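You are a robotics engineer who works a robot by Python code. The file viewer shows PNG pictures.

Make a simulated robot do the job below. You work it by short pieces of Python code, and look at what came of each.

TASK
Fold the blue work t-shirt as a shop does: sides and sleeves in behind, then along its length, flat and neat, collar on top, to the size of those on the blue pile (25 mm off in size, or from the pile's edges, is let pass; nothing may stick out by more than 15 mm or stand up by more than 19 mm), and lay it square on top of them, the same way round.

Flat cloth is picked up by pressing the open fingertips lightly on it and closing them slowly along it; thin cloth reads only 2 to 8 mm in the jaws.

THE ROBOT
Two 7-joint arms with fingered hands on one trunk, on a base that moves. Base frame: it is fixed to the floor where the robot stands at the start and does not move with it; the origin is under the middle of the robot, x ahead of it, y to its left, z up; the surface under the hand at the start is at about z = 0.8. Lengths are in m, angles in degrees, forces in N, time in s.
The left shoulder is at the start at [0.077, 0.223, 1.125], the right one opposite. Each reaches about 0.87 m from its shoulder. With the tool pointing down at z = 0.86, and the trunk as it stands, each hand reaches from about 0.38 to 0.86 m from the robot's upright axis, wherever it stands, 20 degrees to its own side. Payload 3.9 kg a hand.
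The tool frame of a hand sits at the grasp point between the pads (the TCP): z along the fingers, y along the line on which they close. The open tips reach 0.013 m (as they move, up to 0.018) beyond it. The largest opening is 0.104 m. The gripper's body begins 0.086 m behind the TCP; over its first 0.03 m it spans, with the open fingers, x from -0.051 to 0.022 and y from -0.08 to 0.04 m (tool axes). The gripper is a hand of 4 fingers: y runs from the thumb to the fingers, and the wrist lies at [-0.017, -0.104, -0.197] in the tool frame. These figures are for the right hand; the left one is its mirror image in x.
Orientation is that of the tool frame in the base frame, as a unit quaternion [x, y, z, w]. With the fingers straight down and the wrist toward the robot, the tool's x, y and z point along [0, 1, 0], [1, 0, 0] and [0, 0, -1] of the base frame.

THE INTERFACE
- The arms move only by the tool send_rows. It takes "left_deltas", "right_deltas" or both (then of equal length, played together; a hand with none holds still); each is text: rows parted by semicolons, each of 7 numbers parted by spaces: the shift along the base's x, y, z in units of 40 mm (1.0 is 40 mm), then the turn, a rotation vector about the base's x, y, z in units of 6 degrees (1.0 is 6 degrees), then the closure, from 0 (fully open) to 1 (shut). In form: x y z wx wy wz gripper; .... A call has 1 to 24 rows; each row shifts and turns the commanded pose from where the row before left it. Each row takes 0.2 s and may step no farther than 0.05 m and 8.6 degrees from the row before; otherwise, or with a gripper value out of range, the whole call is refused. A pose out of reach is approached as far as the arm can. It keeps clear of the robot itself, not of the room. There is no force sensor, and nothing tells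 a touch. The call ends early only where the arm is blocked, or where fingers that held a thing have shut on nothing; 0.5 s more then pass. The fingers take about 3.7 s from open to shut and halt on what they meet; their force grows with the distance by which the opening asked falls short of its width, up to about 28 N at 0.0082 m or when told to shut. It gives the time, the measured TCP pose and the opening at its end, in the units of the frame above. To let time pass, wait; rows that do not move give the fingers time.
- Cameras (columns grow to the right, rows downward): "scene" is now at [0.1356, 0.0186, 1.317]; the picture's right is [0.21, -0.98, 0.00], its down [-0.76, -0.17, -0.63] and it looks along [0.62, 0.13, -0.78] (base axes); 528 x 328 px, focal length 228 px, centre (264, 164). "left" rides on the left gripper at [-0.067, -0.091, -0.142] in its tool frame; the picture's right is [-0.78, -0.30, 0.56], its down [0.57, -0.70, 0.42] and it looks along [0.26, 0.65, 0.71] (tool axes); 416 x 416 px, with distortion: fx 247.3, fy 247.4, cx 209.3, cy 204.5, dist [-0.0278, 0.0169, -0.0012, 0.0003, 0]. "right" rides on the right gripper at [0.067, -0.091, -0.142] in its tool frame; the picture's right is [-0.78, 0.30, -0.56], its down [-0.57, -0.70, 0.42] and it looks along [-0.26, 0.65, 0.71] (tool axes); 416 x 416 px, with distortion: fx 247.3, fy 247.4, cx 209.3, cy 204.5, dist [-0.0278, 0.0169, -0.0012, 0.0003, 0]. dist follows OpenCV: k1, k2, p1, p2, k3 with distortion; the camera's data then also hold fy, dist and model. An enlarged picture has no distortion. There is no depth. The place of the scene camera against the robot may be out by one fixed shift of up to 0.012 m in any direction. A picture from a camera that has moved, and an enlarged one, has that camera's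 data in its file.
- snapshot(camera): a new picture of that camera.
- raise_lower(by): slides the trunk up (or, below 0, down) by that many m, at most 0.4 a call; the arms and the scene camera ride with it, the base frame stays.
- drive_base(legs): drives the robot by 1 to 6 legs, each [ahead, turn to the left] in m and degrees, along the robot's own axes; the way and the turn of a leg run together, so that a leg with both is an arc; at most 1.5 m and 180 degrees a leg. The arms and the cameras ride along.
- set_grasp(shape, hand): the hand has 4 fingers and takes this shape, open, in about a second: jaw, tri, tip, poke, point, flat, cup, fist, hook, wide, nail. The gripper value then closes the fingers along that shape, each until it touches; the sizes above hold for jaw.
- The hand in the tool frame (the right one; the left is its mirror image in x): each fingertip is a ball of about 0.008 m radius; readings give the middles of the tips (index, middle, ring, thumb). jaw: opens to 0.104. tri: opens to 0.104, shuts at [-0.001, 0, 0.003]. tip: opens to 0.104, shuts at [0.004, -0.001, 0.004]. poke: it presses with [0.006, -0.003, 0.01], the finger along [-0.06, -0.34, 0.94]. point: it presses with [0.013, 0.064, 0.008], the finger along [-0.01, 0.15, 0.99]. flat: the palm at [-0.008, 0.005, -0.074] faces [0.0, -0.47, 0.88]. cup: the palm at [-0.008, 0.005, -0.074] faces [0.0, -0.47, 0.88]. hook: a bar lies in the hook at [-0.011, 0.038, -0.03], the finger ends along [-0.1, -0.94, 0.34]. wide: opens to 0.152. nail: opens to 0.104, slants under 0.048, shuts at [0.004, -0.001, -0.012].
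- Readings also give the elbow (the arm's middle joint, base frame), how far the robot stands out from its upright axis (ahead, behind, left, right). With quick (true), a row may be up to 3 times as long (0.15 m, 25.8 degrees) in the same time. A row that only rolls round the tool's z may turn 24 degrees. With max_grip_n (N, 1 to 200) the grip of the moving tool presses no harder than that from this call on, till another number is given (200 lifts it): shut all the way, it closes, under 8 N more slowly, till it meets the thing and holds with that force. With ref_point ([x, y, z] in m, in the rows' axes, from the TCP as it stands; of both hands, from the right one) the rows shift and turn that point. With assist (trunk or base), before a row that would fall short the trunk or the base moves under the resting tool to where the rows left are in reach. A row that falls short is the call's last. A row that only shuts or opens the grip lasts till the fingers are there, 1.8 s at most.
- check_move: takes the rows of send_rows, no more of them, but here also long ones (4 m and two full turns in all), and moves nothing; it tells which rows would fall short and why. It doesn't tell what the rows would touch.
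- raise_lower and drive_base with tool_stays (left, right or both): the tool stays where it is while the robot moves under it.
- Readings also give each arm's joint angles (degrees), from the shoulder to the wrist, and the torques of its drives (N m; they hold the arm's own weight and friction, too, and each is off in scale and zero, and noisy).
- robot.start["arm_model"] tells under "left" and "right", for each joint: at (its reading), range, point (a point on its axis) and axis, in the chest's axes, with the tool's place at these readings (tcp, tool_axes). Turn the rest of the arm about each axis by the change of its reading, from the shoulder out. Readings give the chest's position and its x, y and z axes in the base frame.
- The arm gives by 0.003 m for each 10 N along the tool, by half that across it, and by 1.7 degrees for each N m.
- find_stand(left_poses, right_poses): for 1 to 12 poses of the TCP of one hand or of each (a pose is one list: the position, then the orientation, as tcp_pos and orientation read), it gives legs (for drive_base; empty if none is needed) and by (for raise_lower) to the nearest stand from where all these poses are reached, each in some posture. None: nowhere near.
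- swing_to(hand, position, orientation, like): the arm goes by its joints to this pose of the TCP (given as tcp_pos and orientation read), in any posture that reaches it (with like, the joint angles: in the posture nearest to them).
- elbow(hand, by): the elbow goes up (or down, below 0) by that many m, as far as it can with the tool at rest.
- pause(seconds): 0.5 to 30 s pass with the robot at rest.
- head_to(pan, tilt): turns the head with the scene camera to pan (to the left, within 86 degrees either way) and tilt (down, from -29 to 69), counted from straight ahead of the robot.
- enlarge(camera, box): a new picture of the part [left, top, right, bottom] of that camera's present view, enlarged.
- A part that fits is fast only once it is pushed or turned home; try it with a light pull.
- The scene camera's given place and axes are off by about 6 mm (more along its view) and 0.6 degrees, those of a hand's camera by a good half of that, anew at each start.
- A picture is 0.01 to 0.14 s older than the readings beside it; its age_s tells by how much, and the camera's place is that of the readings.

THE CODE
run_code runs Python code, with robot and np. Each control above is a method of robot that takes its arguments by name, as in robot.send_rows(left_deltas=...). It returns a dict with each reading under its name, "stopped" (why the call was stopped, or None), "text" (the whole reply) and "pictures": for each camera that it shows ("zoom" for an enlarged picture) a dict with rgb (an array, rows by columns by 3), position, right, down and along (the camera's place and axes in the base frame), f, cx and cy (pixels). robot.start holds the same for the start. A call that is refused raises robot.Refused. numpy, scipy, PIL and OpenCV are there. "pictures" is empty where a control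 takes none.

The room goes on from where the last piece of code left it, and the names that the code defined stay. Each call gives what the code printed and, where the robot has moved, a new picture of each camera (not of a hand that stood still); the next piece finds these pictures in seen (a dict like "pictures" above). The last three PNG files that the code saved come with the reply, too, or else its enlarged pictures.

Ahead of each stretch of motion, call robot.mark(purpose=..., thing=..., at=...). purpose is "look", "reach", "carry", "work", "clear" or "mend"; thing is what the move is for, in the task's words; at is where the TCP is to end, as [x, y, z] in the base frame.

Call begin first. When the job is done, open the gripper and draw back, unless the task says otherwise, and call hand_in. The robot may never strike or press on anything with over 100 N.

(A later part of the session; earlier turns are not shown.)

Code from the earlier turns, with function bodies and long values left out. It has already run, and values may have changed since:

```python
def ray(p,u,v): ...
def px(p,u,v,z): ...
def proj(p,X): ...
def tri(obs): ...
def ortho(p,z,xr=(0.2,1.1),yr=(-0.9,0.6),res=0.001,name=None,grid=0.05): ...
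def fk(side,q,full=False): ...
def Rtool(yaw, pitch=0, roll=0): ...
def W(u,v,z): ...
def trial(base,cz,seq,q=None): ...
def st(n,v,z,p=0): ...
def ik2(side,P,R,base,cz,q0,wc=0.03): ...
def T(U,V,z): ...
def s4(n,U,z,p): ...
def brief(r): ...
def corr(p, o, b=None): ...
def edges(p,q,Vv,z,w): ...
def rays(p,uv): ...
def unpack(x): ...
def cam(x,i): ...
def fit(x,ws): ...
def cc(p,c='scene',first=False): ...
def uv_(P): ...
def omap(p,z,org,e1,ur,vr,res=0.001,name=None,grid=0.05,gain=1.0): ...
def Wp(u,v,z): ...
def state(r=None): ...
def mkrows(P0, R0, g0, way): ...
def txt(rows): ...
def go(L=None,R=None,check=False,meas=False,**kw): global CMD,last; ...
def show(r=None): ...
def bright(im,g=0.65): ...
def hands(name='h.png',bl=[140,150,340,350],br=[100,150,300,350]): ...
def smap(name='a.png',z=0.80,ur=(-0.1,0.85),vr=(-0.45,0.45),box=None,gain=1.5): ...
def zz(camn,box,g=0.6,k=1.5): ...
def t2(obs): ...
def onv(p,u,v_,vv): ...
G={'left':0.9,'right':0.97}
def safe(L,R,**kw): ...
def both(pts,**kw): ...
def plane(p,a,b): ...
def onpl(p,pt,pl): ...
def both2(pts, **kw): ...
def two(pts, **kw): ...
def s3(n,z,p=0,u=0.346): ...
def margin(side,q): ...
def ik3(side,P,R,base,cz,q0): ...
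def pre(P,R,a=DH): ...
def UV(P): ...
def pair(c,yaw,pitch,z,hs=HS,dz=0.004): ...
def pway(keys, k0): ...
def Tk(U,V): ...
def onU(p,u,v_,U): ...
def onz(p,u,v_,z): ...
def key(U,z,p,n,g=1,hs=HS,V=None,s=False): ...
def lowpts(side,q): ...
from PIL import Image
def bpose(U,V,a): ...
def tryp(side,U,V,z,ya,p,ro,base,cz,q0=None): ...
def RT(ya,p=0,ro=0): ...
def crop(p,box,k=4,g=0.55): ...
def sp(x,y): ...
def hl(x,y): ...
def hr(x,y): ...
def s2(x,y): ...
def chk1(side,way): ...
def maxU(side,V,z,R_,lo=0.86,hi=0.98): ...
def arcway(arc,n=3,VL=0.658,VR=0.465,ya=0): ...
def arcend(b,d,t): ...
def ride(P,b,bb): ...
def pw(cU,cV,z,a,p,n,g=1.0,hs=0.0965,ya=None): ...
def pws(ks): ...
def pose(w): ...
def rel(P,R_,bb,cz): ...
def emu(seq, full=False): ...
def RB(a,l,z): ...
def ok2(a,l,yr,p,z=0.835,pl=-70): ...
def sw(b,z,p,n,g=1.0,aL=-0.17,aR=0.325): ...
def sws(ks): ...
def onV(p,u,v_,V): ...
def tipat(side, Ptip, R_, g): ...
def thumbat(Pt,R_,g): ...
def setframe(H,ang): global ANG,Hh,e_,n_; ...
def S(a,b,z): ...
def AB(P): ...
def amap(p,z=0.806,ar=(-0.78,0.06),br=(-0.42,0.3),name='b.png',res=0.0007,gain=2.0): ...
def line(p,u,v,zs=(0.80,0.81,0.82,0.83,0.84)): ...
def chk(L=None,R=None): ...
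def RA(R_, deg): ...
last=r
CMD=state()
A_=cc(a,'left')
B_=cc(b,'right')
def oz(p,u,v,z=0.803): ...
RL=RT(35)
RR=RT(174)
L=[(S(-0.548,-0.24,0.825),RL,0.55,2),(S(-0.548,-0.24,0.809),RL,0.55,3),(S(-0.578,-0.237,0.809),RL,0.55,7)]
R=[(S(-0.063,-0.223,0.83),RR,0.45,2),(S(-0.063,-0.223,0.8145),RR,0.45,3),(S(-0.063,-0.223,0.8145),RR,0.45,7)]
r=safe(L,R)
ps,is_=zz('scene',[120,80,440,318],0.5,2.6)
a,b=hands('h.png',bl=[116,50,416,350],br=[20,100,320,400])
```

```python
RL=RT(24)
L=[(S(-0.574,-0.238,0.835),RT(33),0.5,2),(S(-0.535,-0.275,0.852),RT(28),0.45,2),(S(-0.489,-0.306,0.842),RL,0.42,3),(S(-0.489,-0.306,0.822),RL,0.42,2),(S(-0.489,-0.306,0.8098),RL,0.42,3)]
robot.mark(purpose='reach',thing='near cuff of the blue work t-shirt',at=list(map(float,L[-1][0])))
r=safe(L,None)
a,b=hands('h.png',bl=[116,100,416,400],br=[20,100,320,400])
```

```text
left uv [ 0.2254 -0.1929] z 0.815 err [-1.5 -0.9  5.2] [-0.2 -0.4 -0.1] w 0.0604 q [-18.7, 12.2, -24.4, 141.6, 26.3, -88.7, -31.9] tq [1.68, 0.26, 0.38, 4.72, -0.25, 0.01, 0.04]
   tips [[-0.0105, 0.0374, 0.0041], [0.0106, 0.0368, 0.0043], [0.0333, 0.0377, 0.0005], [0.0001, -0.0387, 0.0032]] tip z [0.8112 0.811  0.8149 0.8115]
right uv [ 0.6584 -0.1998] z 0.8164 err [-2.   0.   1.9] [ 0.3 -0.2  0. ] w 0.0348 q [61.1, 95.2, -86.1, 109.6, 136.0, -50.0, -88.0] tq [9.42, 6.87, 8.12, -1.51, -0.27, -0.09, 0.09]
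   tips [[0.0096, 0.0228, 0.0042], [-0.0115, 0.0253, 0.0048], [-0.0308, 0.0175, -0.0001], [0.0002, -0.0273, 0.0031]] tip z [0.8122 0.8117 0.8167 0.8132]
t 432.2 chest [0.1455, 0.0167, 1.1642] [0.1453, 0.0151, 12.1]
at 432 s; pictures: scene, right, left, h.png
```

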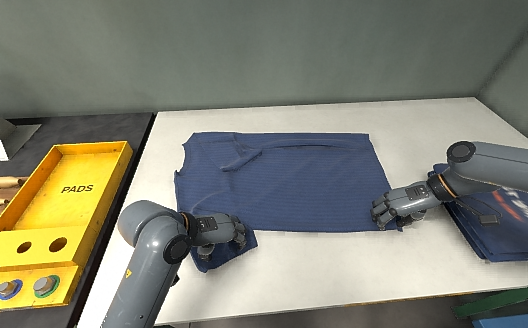

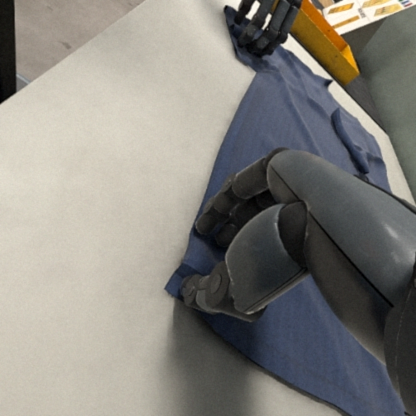

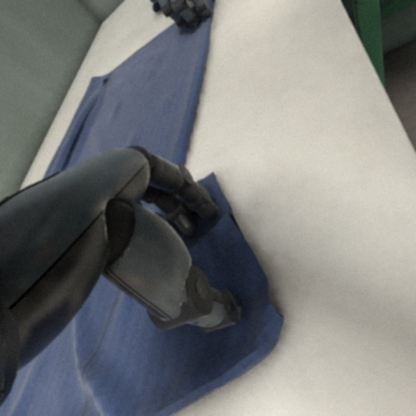

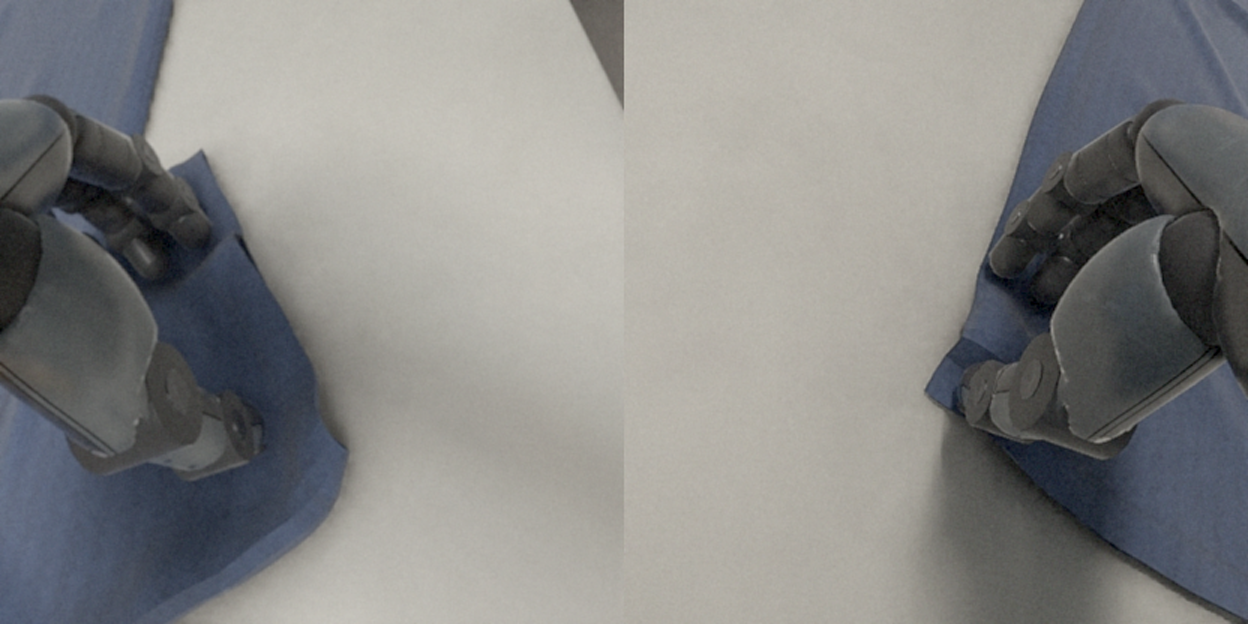

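```python
print([k for k in last.keys()]);print(UV(np.array([last['left_elbow'],last['right_elbow']])))
G['right']=0.665
CL=(-0.483,-0.289);CR=(-0.08,-0.222)
def arcpt(a0,b0,a1,b1,h,t,z0,z1):
    th=np.pi*t;s=(1-np.cos(th))/2
    return S(a0+(a1-a0)*s,b0+(b1-b0)*s,z0+(z1-z0)*s+h*np.sin(th))
L=[(S(*CL,0.812),RT(24),1,1)]+[(arcpt(*CL,-0.49,0.01,0.11,t,0.812,0.835),RA(RT(24-14*t),20*t),1,1) for t in (0.15,0.3,0.45,0.6,0.75,0.9,1)]
R=[(S(*CR,0.8145),RT(174),1,1)]+[(arcpt(*CR,-0.078,-0.06,0.06,t,0.8145,0.83),RA(RT(172),25*t),1,1) for t in (0.15,0.3,0.45,0.6,0.75,0.9,1)]
a={'left_deltas':txt(mkrows(*CMD['left'],G['left'],L)),'right_deltas':txt(mkrows(*CMD['right'],G['right'],R))}
print(robot.check_move(**a)['text'])
```

```text
['stopped', 'text', 't', 'left_tcp_pos', 'left_orientation', 'left_width', 'left_shape', 'left_fingertips', 'left_joint angles', 'left_joint torques', 'left_elbow', 'right_tcp_pos', 'right_orientation', 'right_width', 'right_shape', 'right_fingertips', 'right_joint angles', 'right_joint torques', 'right_elbow', "left joints allow a turn about the tool's z of", 'trunk travel left (down, up)', 'robot x, y, heading', 'stands out', 'chest position', 'chest axes', 'head pan, tilt', 'pictures']
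[[-0.2424  0.1652  0.8859]
 [ 0.535   0.2692  1.217 ]]
left hand would fall short: row 8 (row 8: the arm is stretched; short by 0.012 m and 1.0 degrees; the last pose is in reach with the trunk moved by -0.05 m; with assist the robot looks for a place from which the rows are in reach)
right hand would fall short: row 8 (row 8: the arm is stretched; short by 0.015 m and 2.0 degrees; the last pose is in reach with the trunk moved by -0.05 m; with assist the robot looks for a place from which the rows are in reach)
left fingertips at the last pose, as now bent (base frame): [[0.785, 0.211, 0.833], [0.803, 0.221, 0.826], [0.823, 0.23, 0.822], [0.76, 0.284, 0.837]]
right fingertips at the last pose, as now bent (base frame): [[0.781, -0.147, 0.831], [0.799, -0.142, 0.823], [0.82, -0.146, 0.818], [0.798, -0.195, 0.829]]
at 432 s; pictures: scene
```

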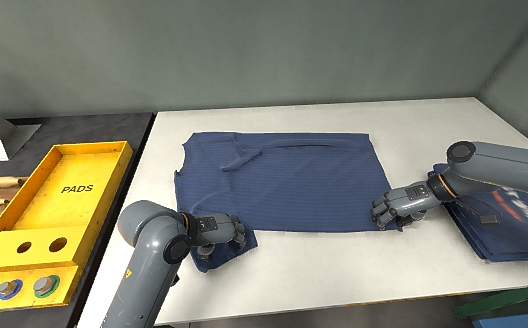

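```python
RL=RT(24);RR=RT(174)
L=[(S(-0.4885,-0.305,0.8122),RL,0.46,1),(S(*CL,0.8122),RL,1.0,12),(S(*CL,0.8122),RL,1.0,2),(S(-0.483,-0.282,0.845),RL,1,4)]
R=[(S(-0.063,-0.223,0.8145),RR,0.68,1),(S(*CR,0.8145),RR,1.0,12),(S(*CR,0.8145),RR,1.0,2),(S(-0.078,-0.217,0.835),RR,1,4)]
robot.mark(purpose='work',thing='near side and sleeve of the blue work t-shirt',at=list(map(float,S(-0.49,0.01,0.835))))
r=safe(L,R)
ps,is_=zz('scene',[120,80,440,318],0.5,2.6);Image.fromarray(is_).save('z.png')
a,b=hands('h.png',bl=[116,100,416,400],br=[20,100,320,400])
```

```text
left uv [ 0.2361 -0.1707] z 0.846 err [-1.6 -0.7  1. ] [-0.1 -0.  -0.3] w 0.0096 q [-10.3, 12.5, -23.2, 141.1, 29.0, -94.1, -26.3] tq [5.45, -1.36, 1.23, 7.85, -0.25, 0.73, 0.01]
   tips [[-0.0076, 0.0157, 0.0046], [0.011, 0.0149, 0.0046], [0.0308, 0.0095, 0.0013], [-0.0013, -0.0023, 0.0006]] tip z [0.8414 0.8414 0.8447 0.8454]
right uv [ 0.645  -0.1905] z 0.8354 err [-1.6  0.1  0.4] [0.3 0.  0. ] w 0.004 q [62.6, 95.8, -84.5, 111.9, 134.8, -50.7, -83.8] tq [11.54, 6.94, 9.69, -1.77, -0.22, -0.03, 0.09]
   tips [[0.0079, 0.0097, 0.0037], [-0.0116, 0.0086, 0.003], [-0.0302, 0.0041, 0.0013], [-0.0004, -0.0045, -0.0003]] tip z [0.8318 0.8325 0.8341 0.8357]
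t 436.5 chest [0.1463, 0.0169, 1.1644] [0.1453, 0.0151, 12.1]
at 437 s; pictures: scene, right, left, z.png, h.png
```

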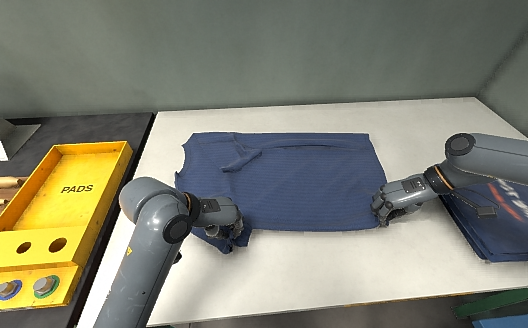

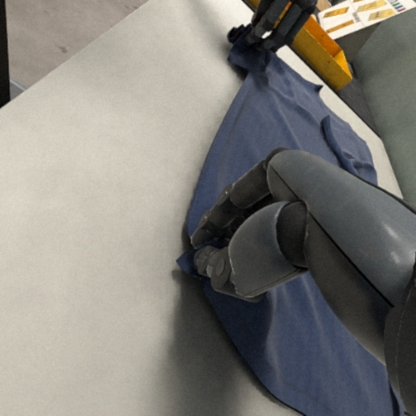

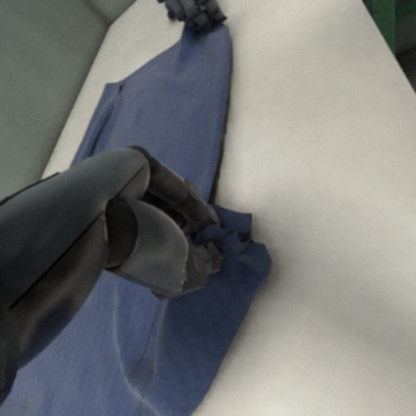

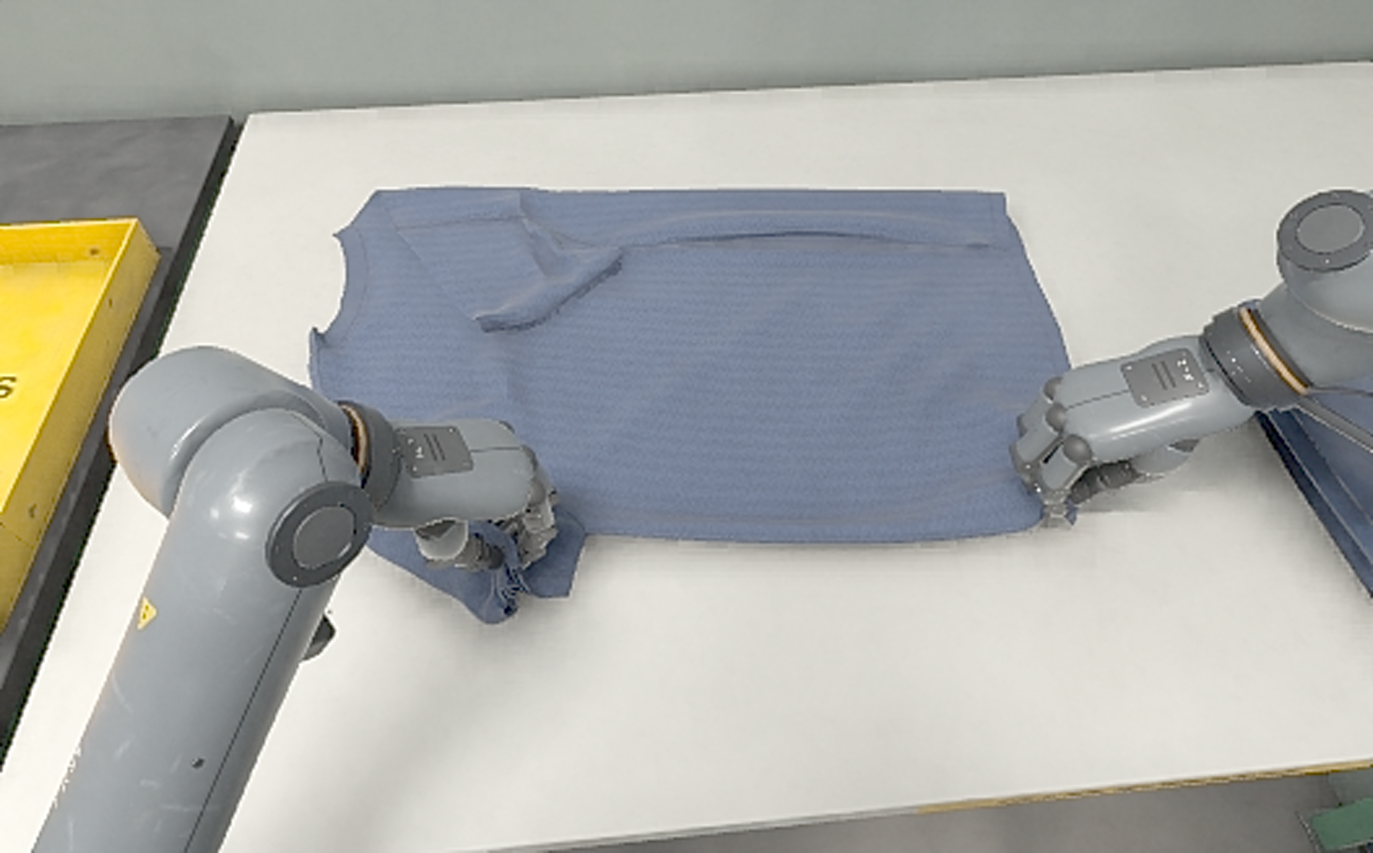

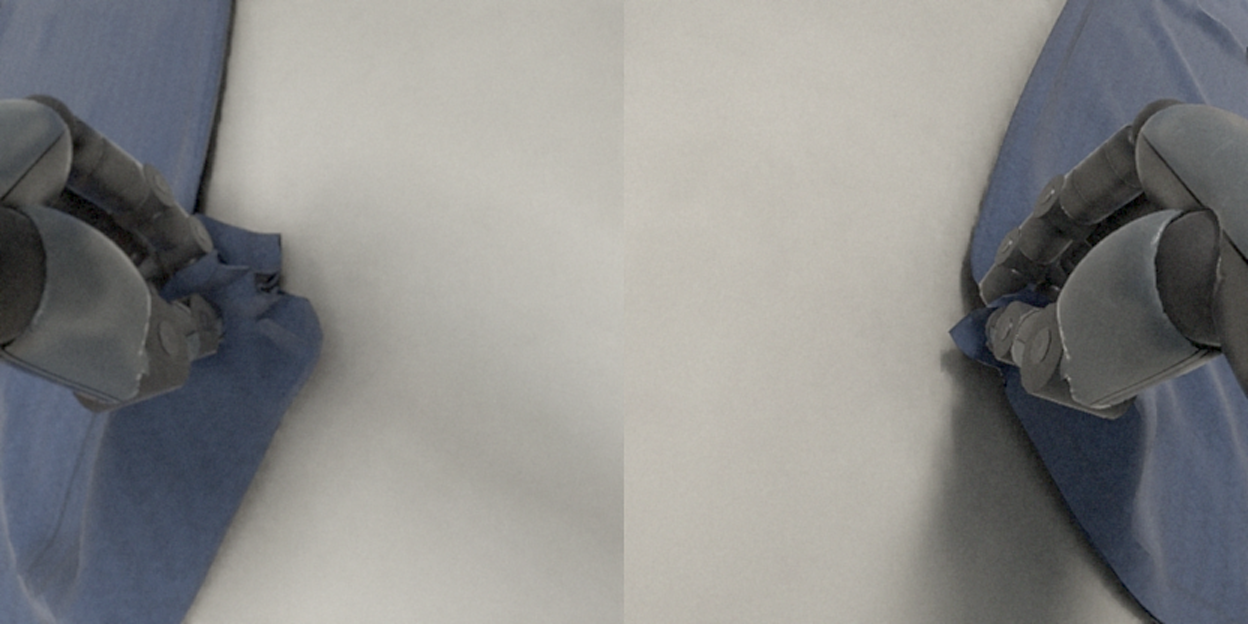

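```python
L=[(S(-0.484,-0.255,0.885),RA(RT(22),4),1,2),(S(-0.486,-0.21,0.915),RA(RT(19),9),1,2),(S(-0.488,-0.155,0.928),RA(RT(16),15),1,2),(S(-0.49,-0.11,0.92),RA(RT(13),22),1,2)]
R=[(S(-0.073,-0.205,0.853),RA(RT(174),5),1,2),(S(-0.07,-0.185,0.867),RA(RT(174),11),1,2),(S(-0.068,-0.16,0.873),RA(RT(174),18),1,2),(S(-0.068,-0.138,0.871),RA(RT(174),25),1,2)]
r=safe(L,R)
ps,is_=zz('scene',[120,80,440,318],0.5,2.6);Image.fromarray(is_).save('z.png')
a,b=hands('h.png',bl=[16,16,416,416],br=[0,16,400,416]);print(UV(np.array([last['left_elbow'],last['right_elbow']])))
```

```text
left uv [ 0.2647 -0.0011] z 0.9214 err [-1.8 -0.7  1.4] [-0.2 -0.1 -0.1] w 0.0072 q [42.0, 28.4, -19.7, 91.4, 78.4, -101.0, -19.2] tq [16.31, 4.59, 5.93, 6.41, -0.12, 0.35, 0.01]
   tips [[-0.0079, 0.0144, 0.0039], [0.0109, 0.0139, 0.0044], [0.0306, 0.0077, 0.0012], [-0.0013, -0.0023, 0.0006]] tip z [0.919  0.9119 0.9085 0.9216]
right uv [ 0.6712 -0.1146] z 0.8722 err [-0.9  0.3  1.2] [-0.2 -0.  -0. ] w 0.004 q [70.1, 67.1, -81.6, 67.4, 139.3, -88.4, -73.4] tq [18.0, 7.19, 9.0, -2.29, -0.25, -0.47, 0.07]
   tips [[0.0079, 0.0097, 0.0037], [-0.0116, 0.0086, 0.003], [-0.0302, 0.0041, 0.0013], [-0.0004, -0.0045, -0.0003]] tip z [0.8721 0.8645 0.8582 0.8723]
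t 439.4 chest [0.1462, 0.0168, 1.1631] [0.1453, 0.0151, 12.1]
[[-0.2703  0.4664  0.997 ]
 [ 0.4812  0.3943  1.172 ]]
at 440 s; pictures: scene, right, left, z.png, h.png
```

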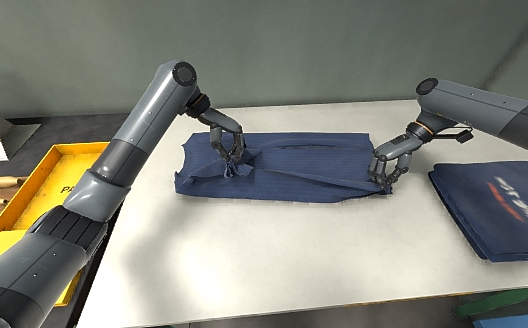

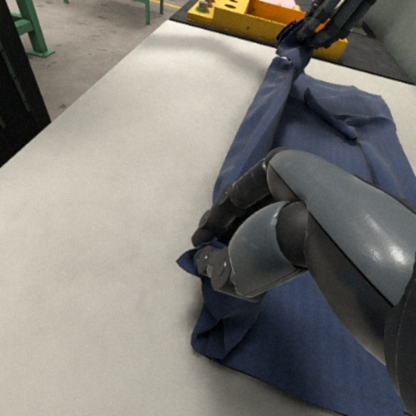

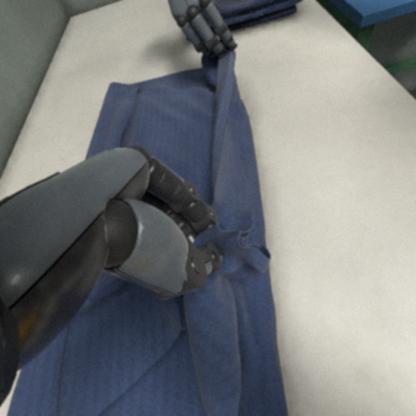

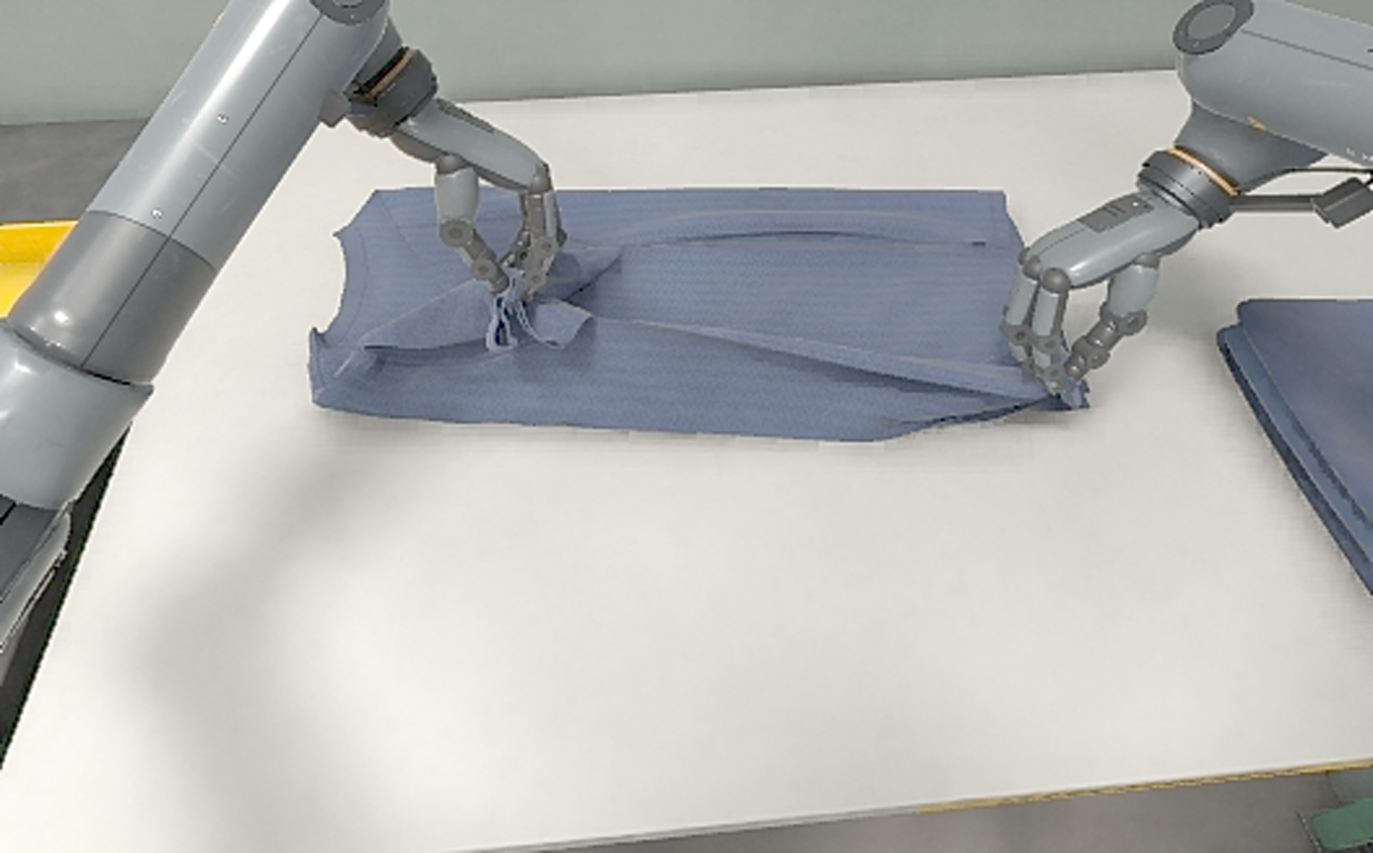

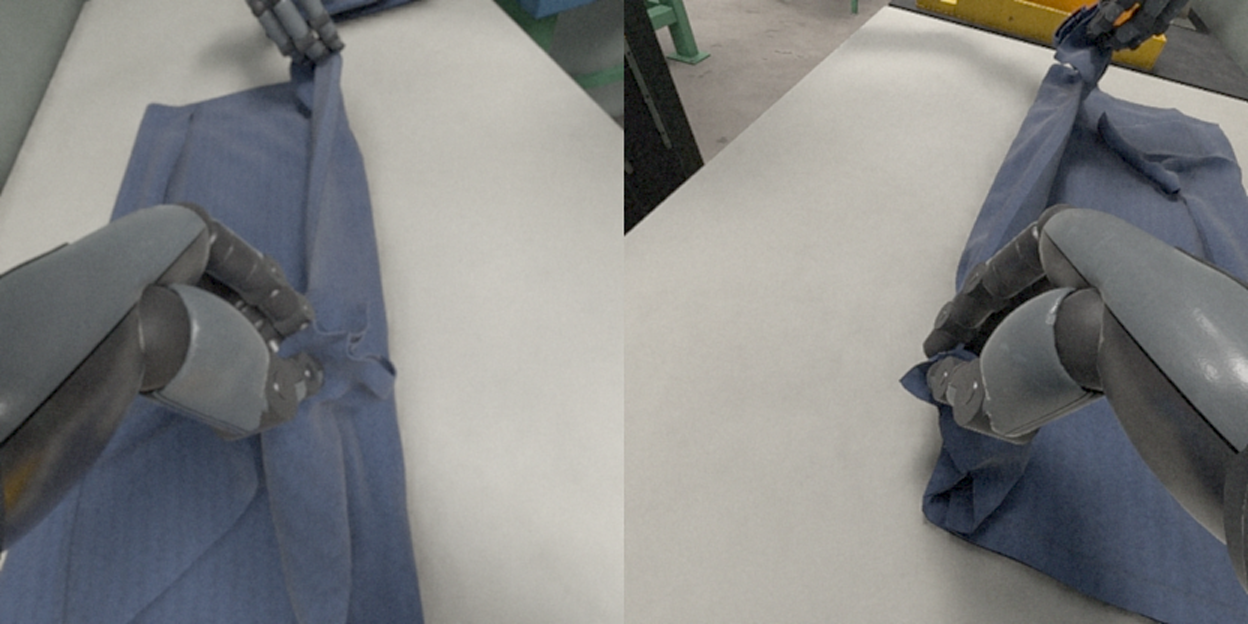

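```python
amap(ps,br=(-0.26,0.22))
B_=cc(b,'right');A_=cc(a,'left')
print('hem fold',oz(B_,(925-624)/1.5,515/1.5,0.808),'hem',oz(B_,(1140-624)/1.5,612/1.5))
for u,v in [(423,620),(400,420),(385,320),(362,155)]: print(oz(A_,u/1.5,v/1.5,0.802))
```

```text
hem fold [-0.0168 -0.1229  0.808 ] hem [-0.0123 -0.0052  0.803 ]
[-0.5971 -0.1442  0.802 ]
[-0.4884 -0.1491  0.802 ]
[-0.4077 -0.15    0.802 ]
[-0.1978 -0.1542  0.802 ]
at 440 s; pictures: b.png
```

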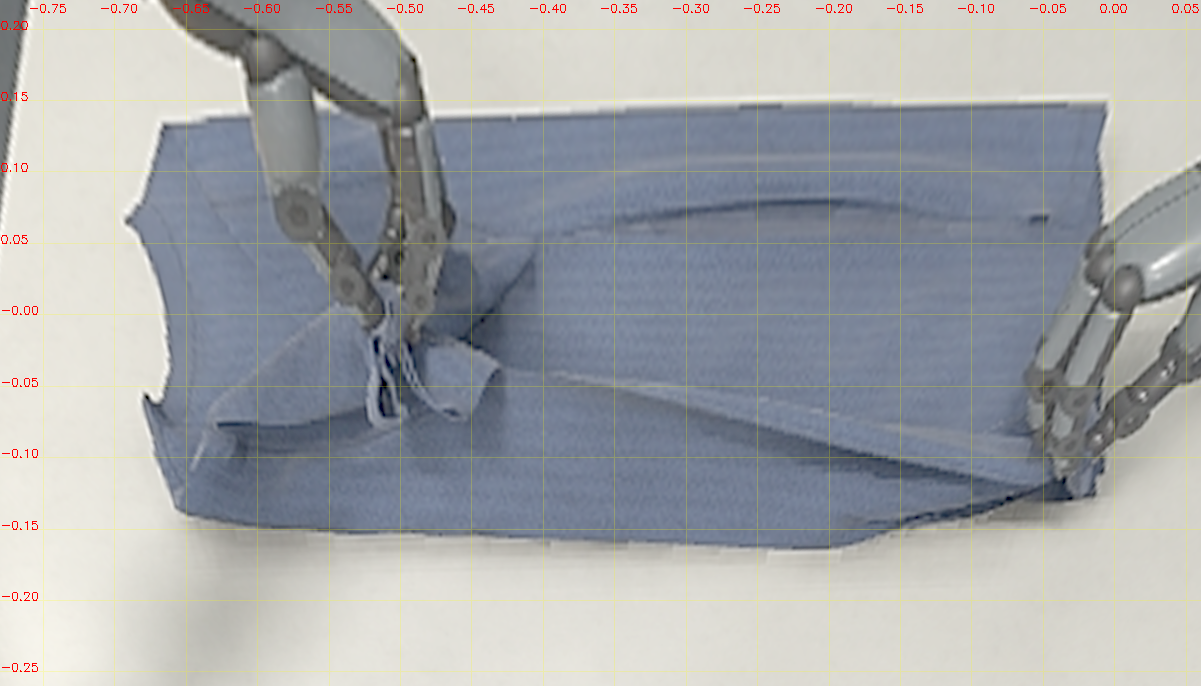

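```python
L=[(S(-0.491,-0.07,0.90),RA(RT(13),26),1,2),(S(-0.492,-0.04,0.875),RA(RT(13),29),1,2),(S(-0.492,-0.025,0.85),RA(RT(13),30),1,3)]
R=[(S(-0.068,-0.12,0.864),RA(RT(172),29),1,2),(S(-0.068,-0.103,0.853),RA(RT(170),31),1,2),(S(-0.068,-0.092,0.841),RA(RT(168),32),1,3)]
r=safe(L,R)
if r:
    ps,is_=zz('scene',[120,80,440,318],0.5,2.6);amap(ps,br=(-0.26,0.22))
    p2,i2=zz('scene',[160,110,410,220],0.5,3.0);Image.fromarray(i2).save('z.png')
    a,b=hands('h.png',bl=[16,16,416,416],br=[0,16,400,416])
```

```text
left uv [0.2792 0.0819] z 0.8513 err [-2.8  0.1  1.3] [ 0.1 -0.   0.1] w 0.0072 q [74.1, 14.8, -38.9, 18.9, 90.8, -92.0, -50.4] tq [21.19, 5.24, 1.99, 5.07, 0.05, -0.05, -0.02]
   tips [[-0.0079, 0.0144, 0.0039], [0.0109, 0.0139, 0.0044], [0.0306, 0.0077, 0.0012], [-0.0013, -0.0023, 0.0006]] tip z [0.8494 0.8401 0.8346 0.8518]
right uv [ 0.6808 -0.0698] z 0.8422 err [-1.1  0.1  1.2] [ 0.   0.1 -0.1] w 0.004 q [68.7, 37.1, -63.0, 18.8, 118.2, -106.2, -77.2] tq [20.56, 8.03, 3.43, -0.2, -0.38, -0.56, 0.09]
   tips [[0.0079, 0.0097, 0.0037], [-0.0116, 0.0086, 0.003], [-0.0302, 0.0041, 0.0013], [-0.0004, -0.0045, -0.0003]] tip z [0.8426 0.833  0.8249 0.8425]
t 442.4 chest [0.1466, 0.0168, 1.1634] [0.1453, 0.0151, 12.1]
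at 442 s; pictures: scene, right, left, b.png, z.png, h.png
```

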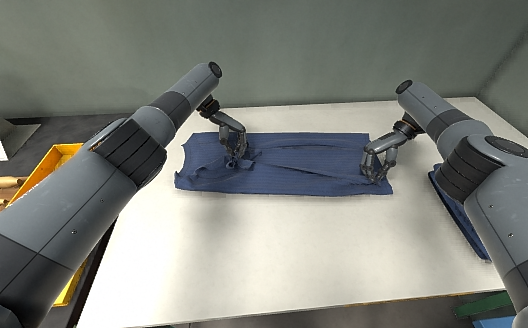

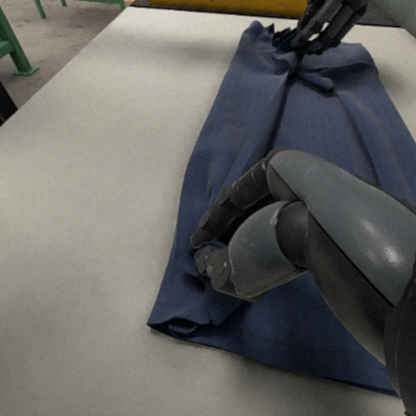

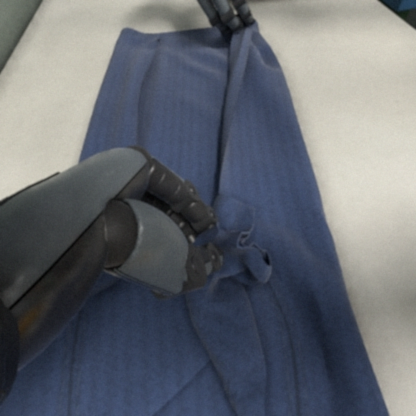

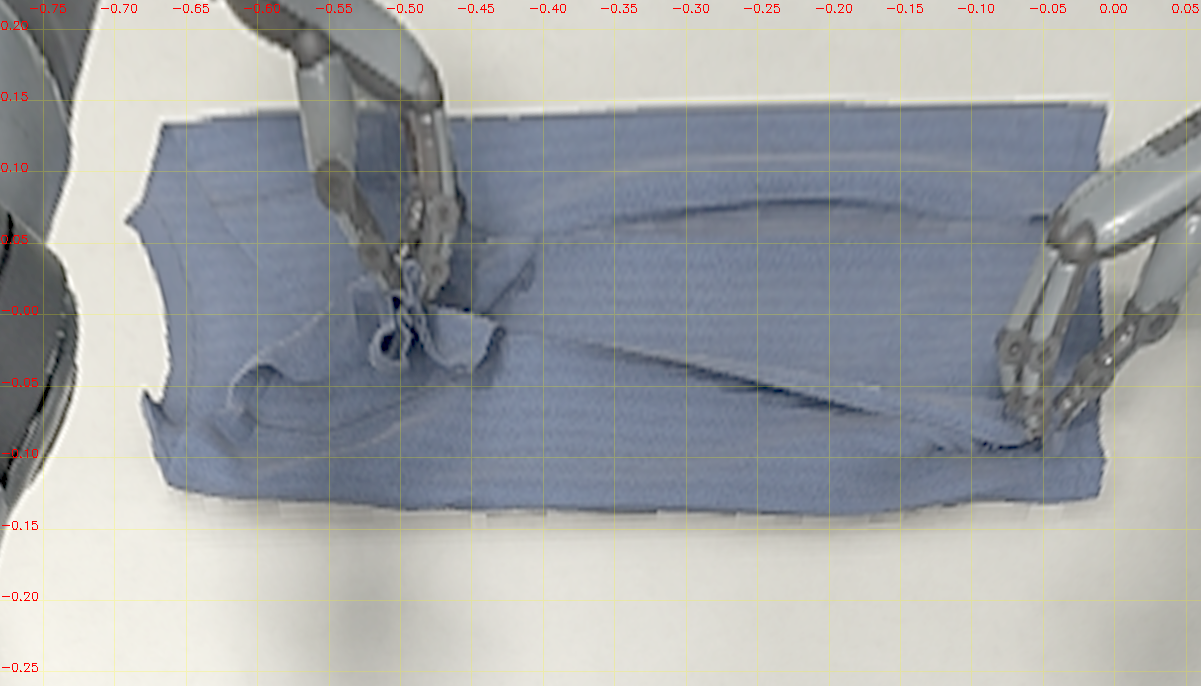

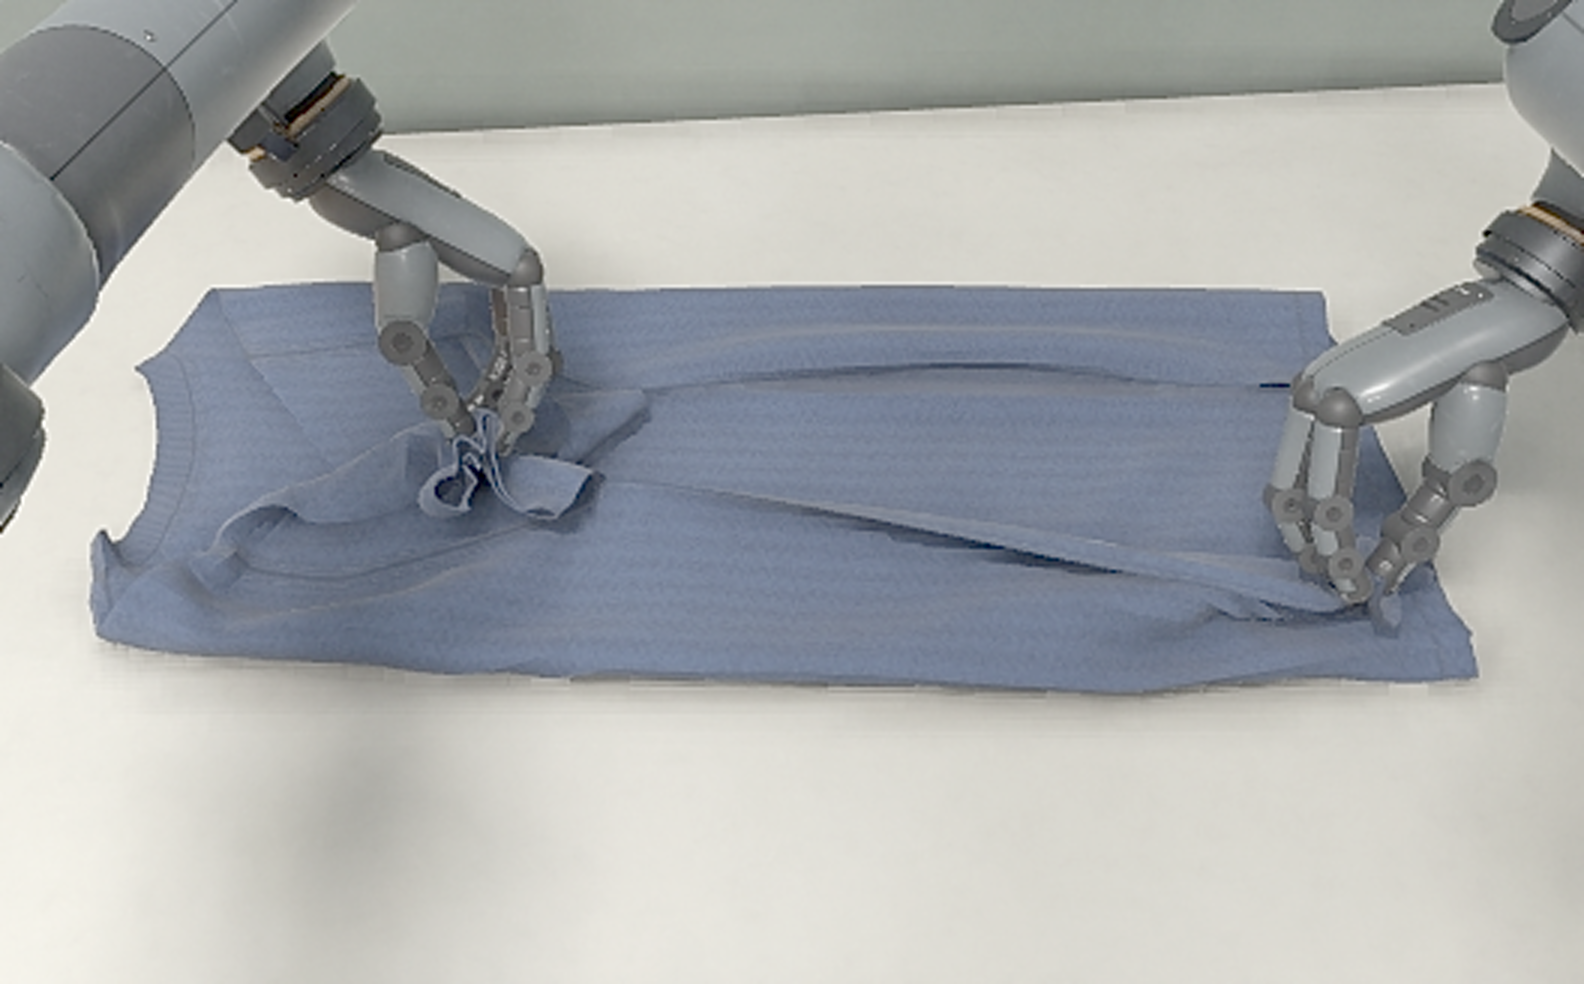

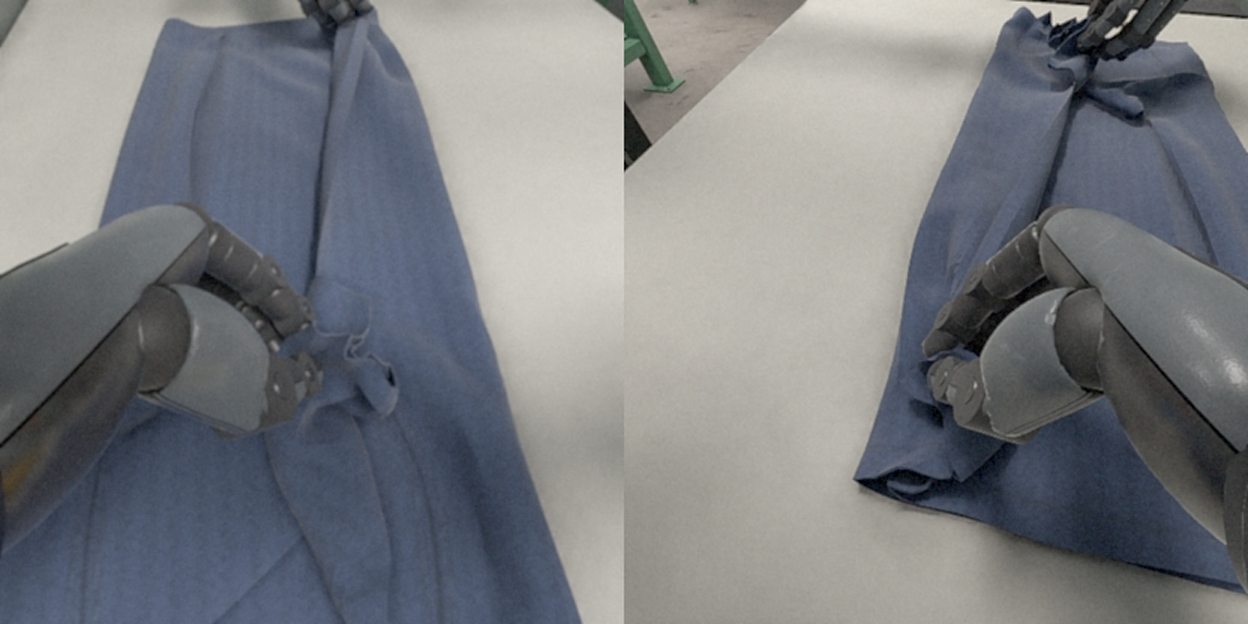

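```python
robot.mark(purpose='clear',thing='near side and sleeve of the blue work t-shirt',at=list(map(float,S(-0.52,-0.13,0.90))))
L=[(S(-0.492,-0.025,0.85),RA(RT(13),30),0.5,9),(S(-0.495,-0.035,0.885),RA(RT(18),20),0.5,3),(S(-0.52,-0.13,0.905),RT(48,5),0.6,6)]
R=[(S(-0.064,-0.092,0.841),RA(RT(168),32),0.55,9),(S(-0.06,-0.10,0.875),RA(RT(163),22),0.55,3),(S(-0.05,-0.15,0.895),RT(130,5),0.6,6)]
r=safe(L,R)
if r:
    ps,is_=zz('scene',[120,80,440,318],0.5,2.6);amap(ps,br=(-0.26,0.22))
    p2,i2=zz('scene',[160,110,410,220],0.5,3.0);Image.fromarray(i2).save('z.png')
    a,b=hands('h.png',bl=[16,16,416,416],br=[0,16,400,416])
```

```text
left uv [ 0.2301 -0.0156] z 0.9071 err [-3.2 -0.1  2.1] [ 0.1  0.3 -0. ] w 0.0424 q [20.2, 52.0, -29.7, 128.6, 45.1, -66.9, 19.6] tq [10.55, 4.36, 7.62, 5.24, -1.04, 0.75, 0.07]
   tips [[-0.009, 0.0296, 0.0041], [0.0111, 0.0293, 0.0045], [0.0322, 0.0291, 0.0001], [-0.0006, -0.0295, 0.0036]] tip z [0.9055 0.905  0.9094 0.9011]
right uv [ 0.6857 -0.1311] z 0.8969 err [-2.2  0.4  1.9] [ 0.4 -0.1  0.2] w 0.0416 q [27.9, 104.1, -44.4, 118.0, 120.9, -30.3, -36.3] tq [9.19, 11.22, 10.41, -2.14, -0.51, 0.47, 0.09]
   tips [[0.0093, 0.0286, 0.0044], [-0.0115, 0.0296, 0.0048], [-0.0313, 0.0288, 0.001], [-0.0008, -0.0306, 0.0028]] tip z [0.8952 0.8948 0.8985 0.8913]
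t 449.1 chest [0.1465, 0.0169, 1.1636] [0.1453, 0.0151, 12.1]
at 449 s; pictures: scene, right, left, b.png, z.png, h.png
```

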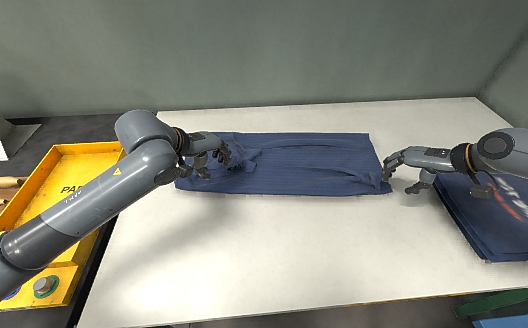

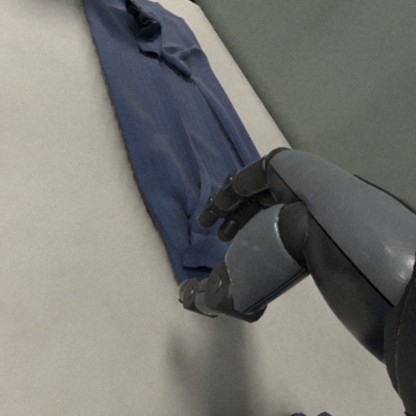

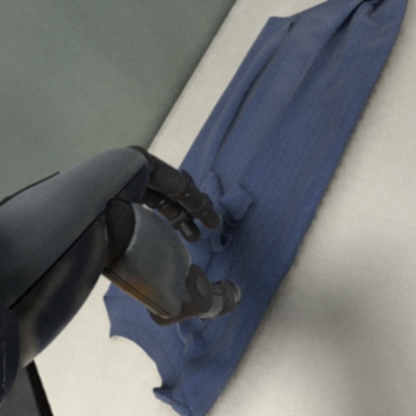

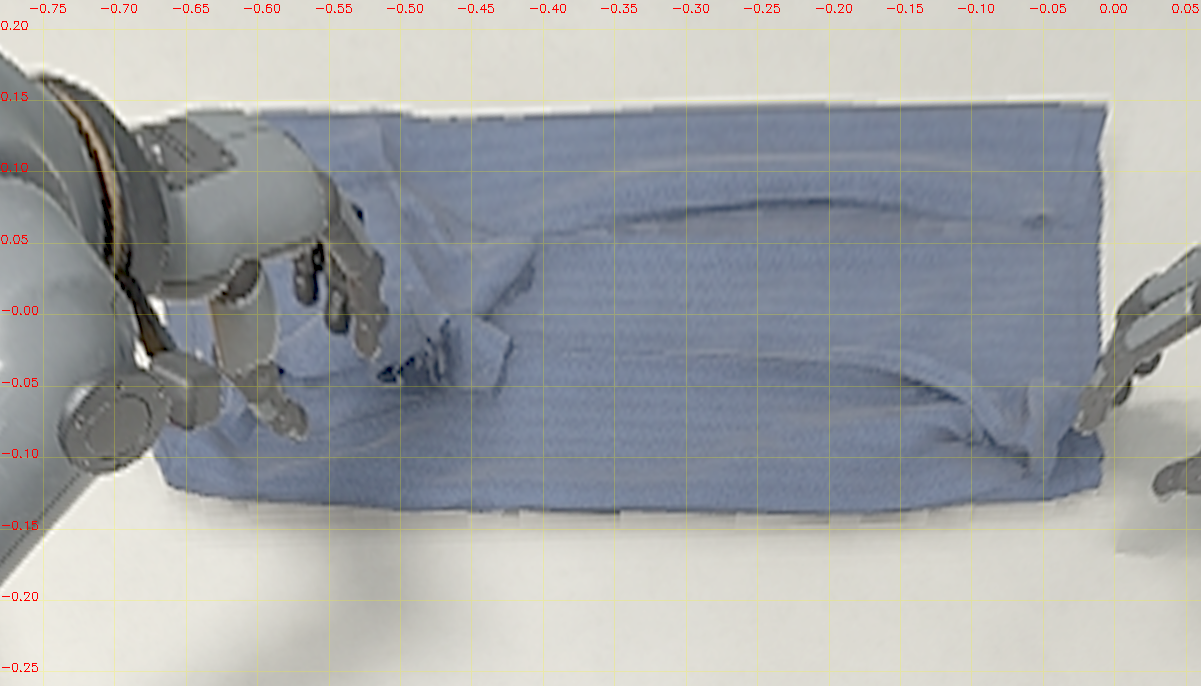

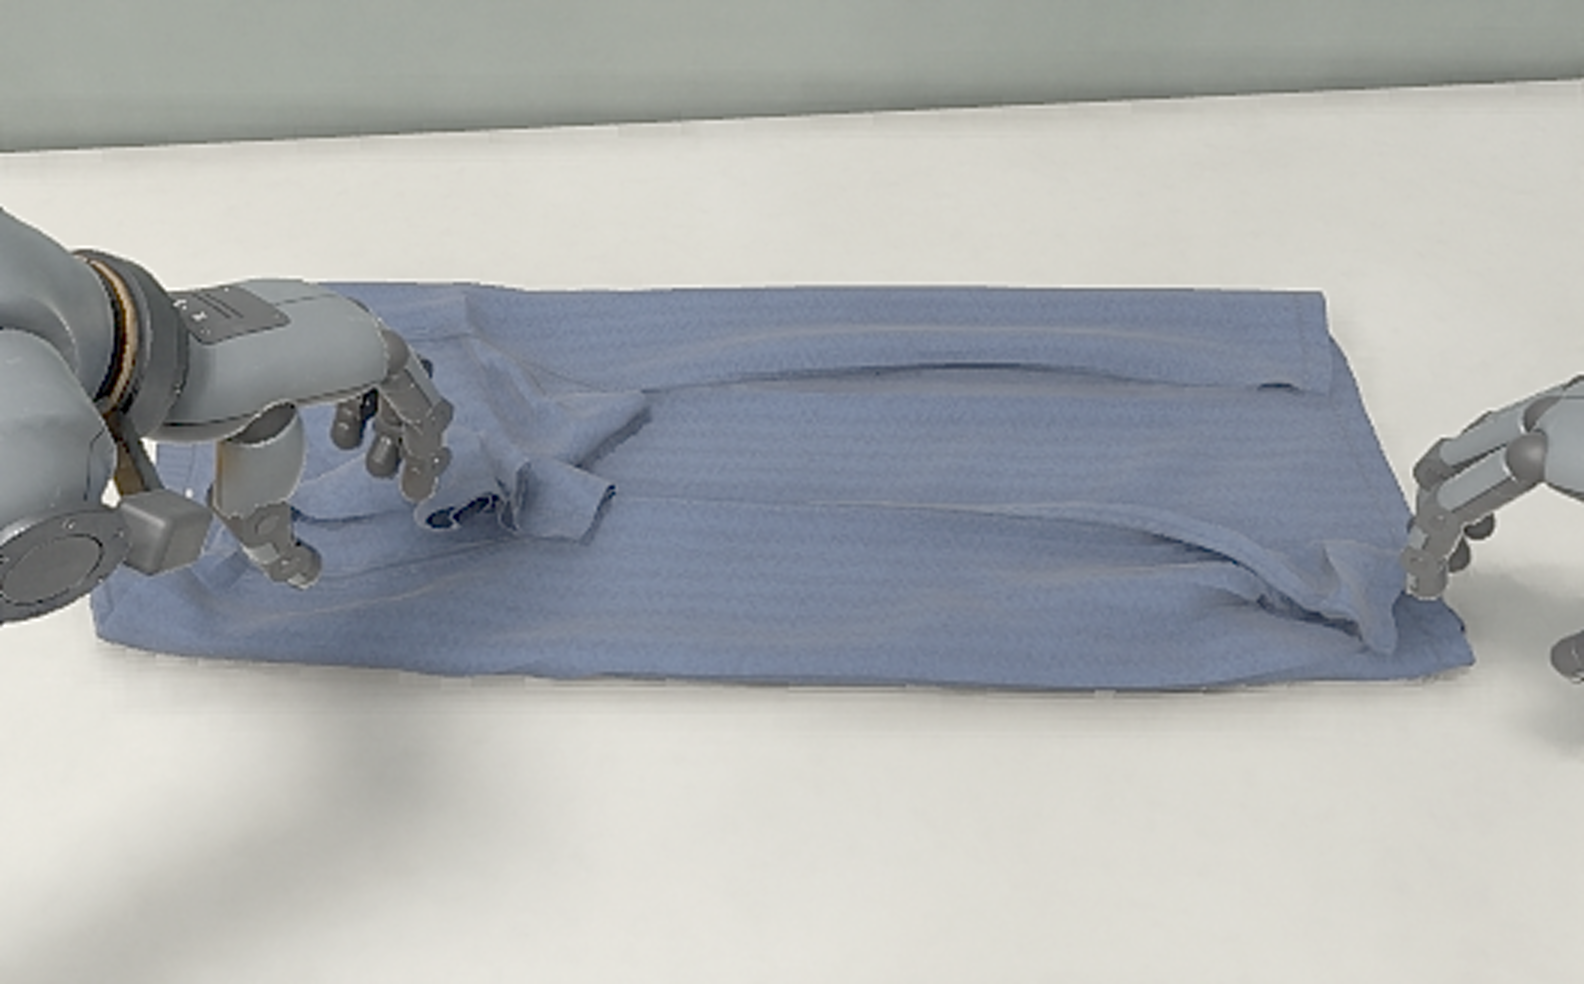

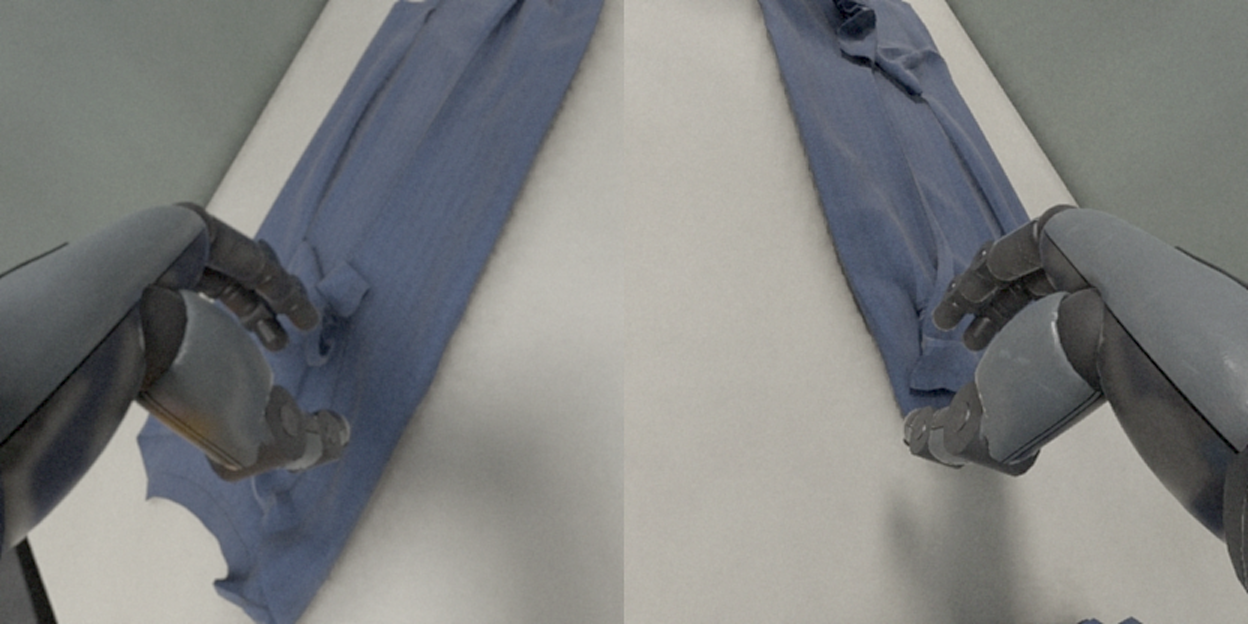

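```python
q1,j1=zz('scene',[345,160,400,200],0.5,1.5)
q2,j2=zz('right',[165,195,255,285],0.5,1.6)
q3,j3=zz('scene',[190,145,270,195],0.5,1.5)
q4,j4=zz('left',[160,180,280,380],0.5,1.6)
def hs(ims):
    h=max(i.shape[0] for i in ims);return np.hstack([np.pad(i,((0,h-i.shape[0]),(0,0),(0,0))) for i in ims])
Image.fromarray(hs([j1,j2])).save('z.png');Image.fromarray(hs([j3,j4])).save('z2.png');print(j1.shape,j2.shape,j3.shape,j4.shape)
```

```text
(492, 792, 3) (666, 666, 3) (492, 792, 3) (666, 666, 3)
at 449 s; pictures: z.png, z2.png
```

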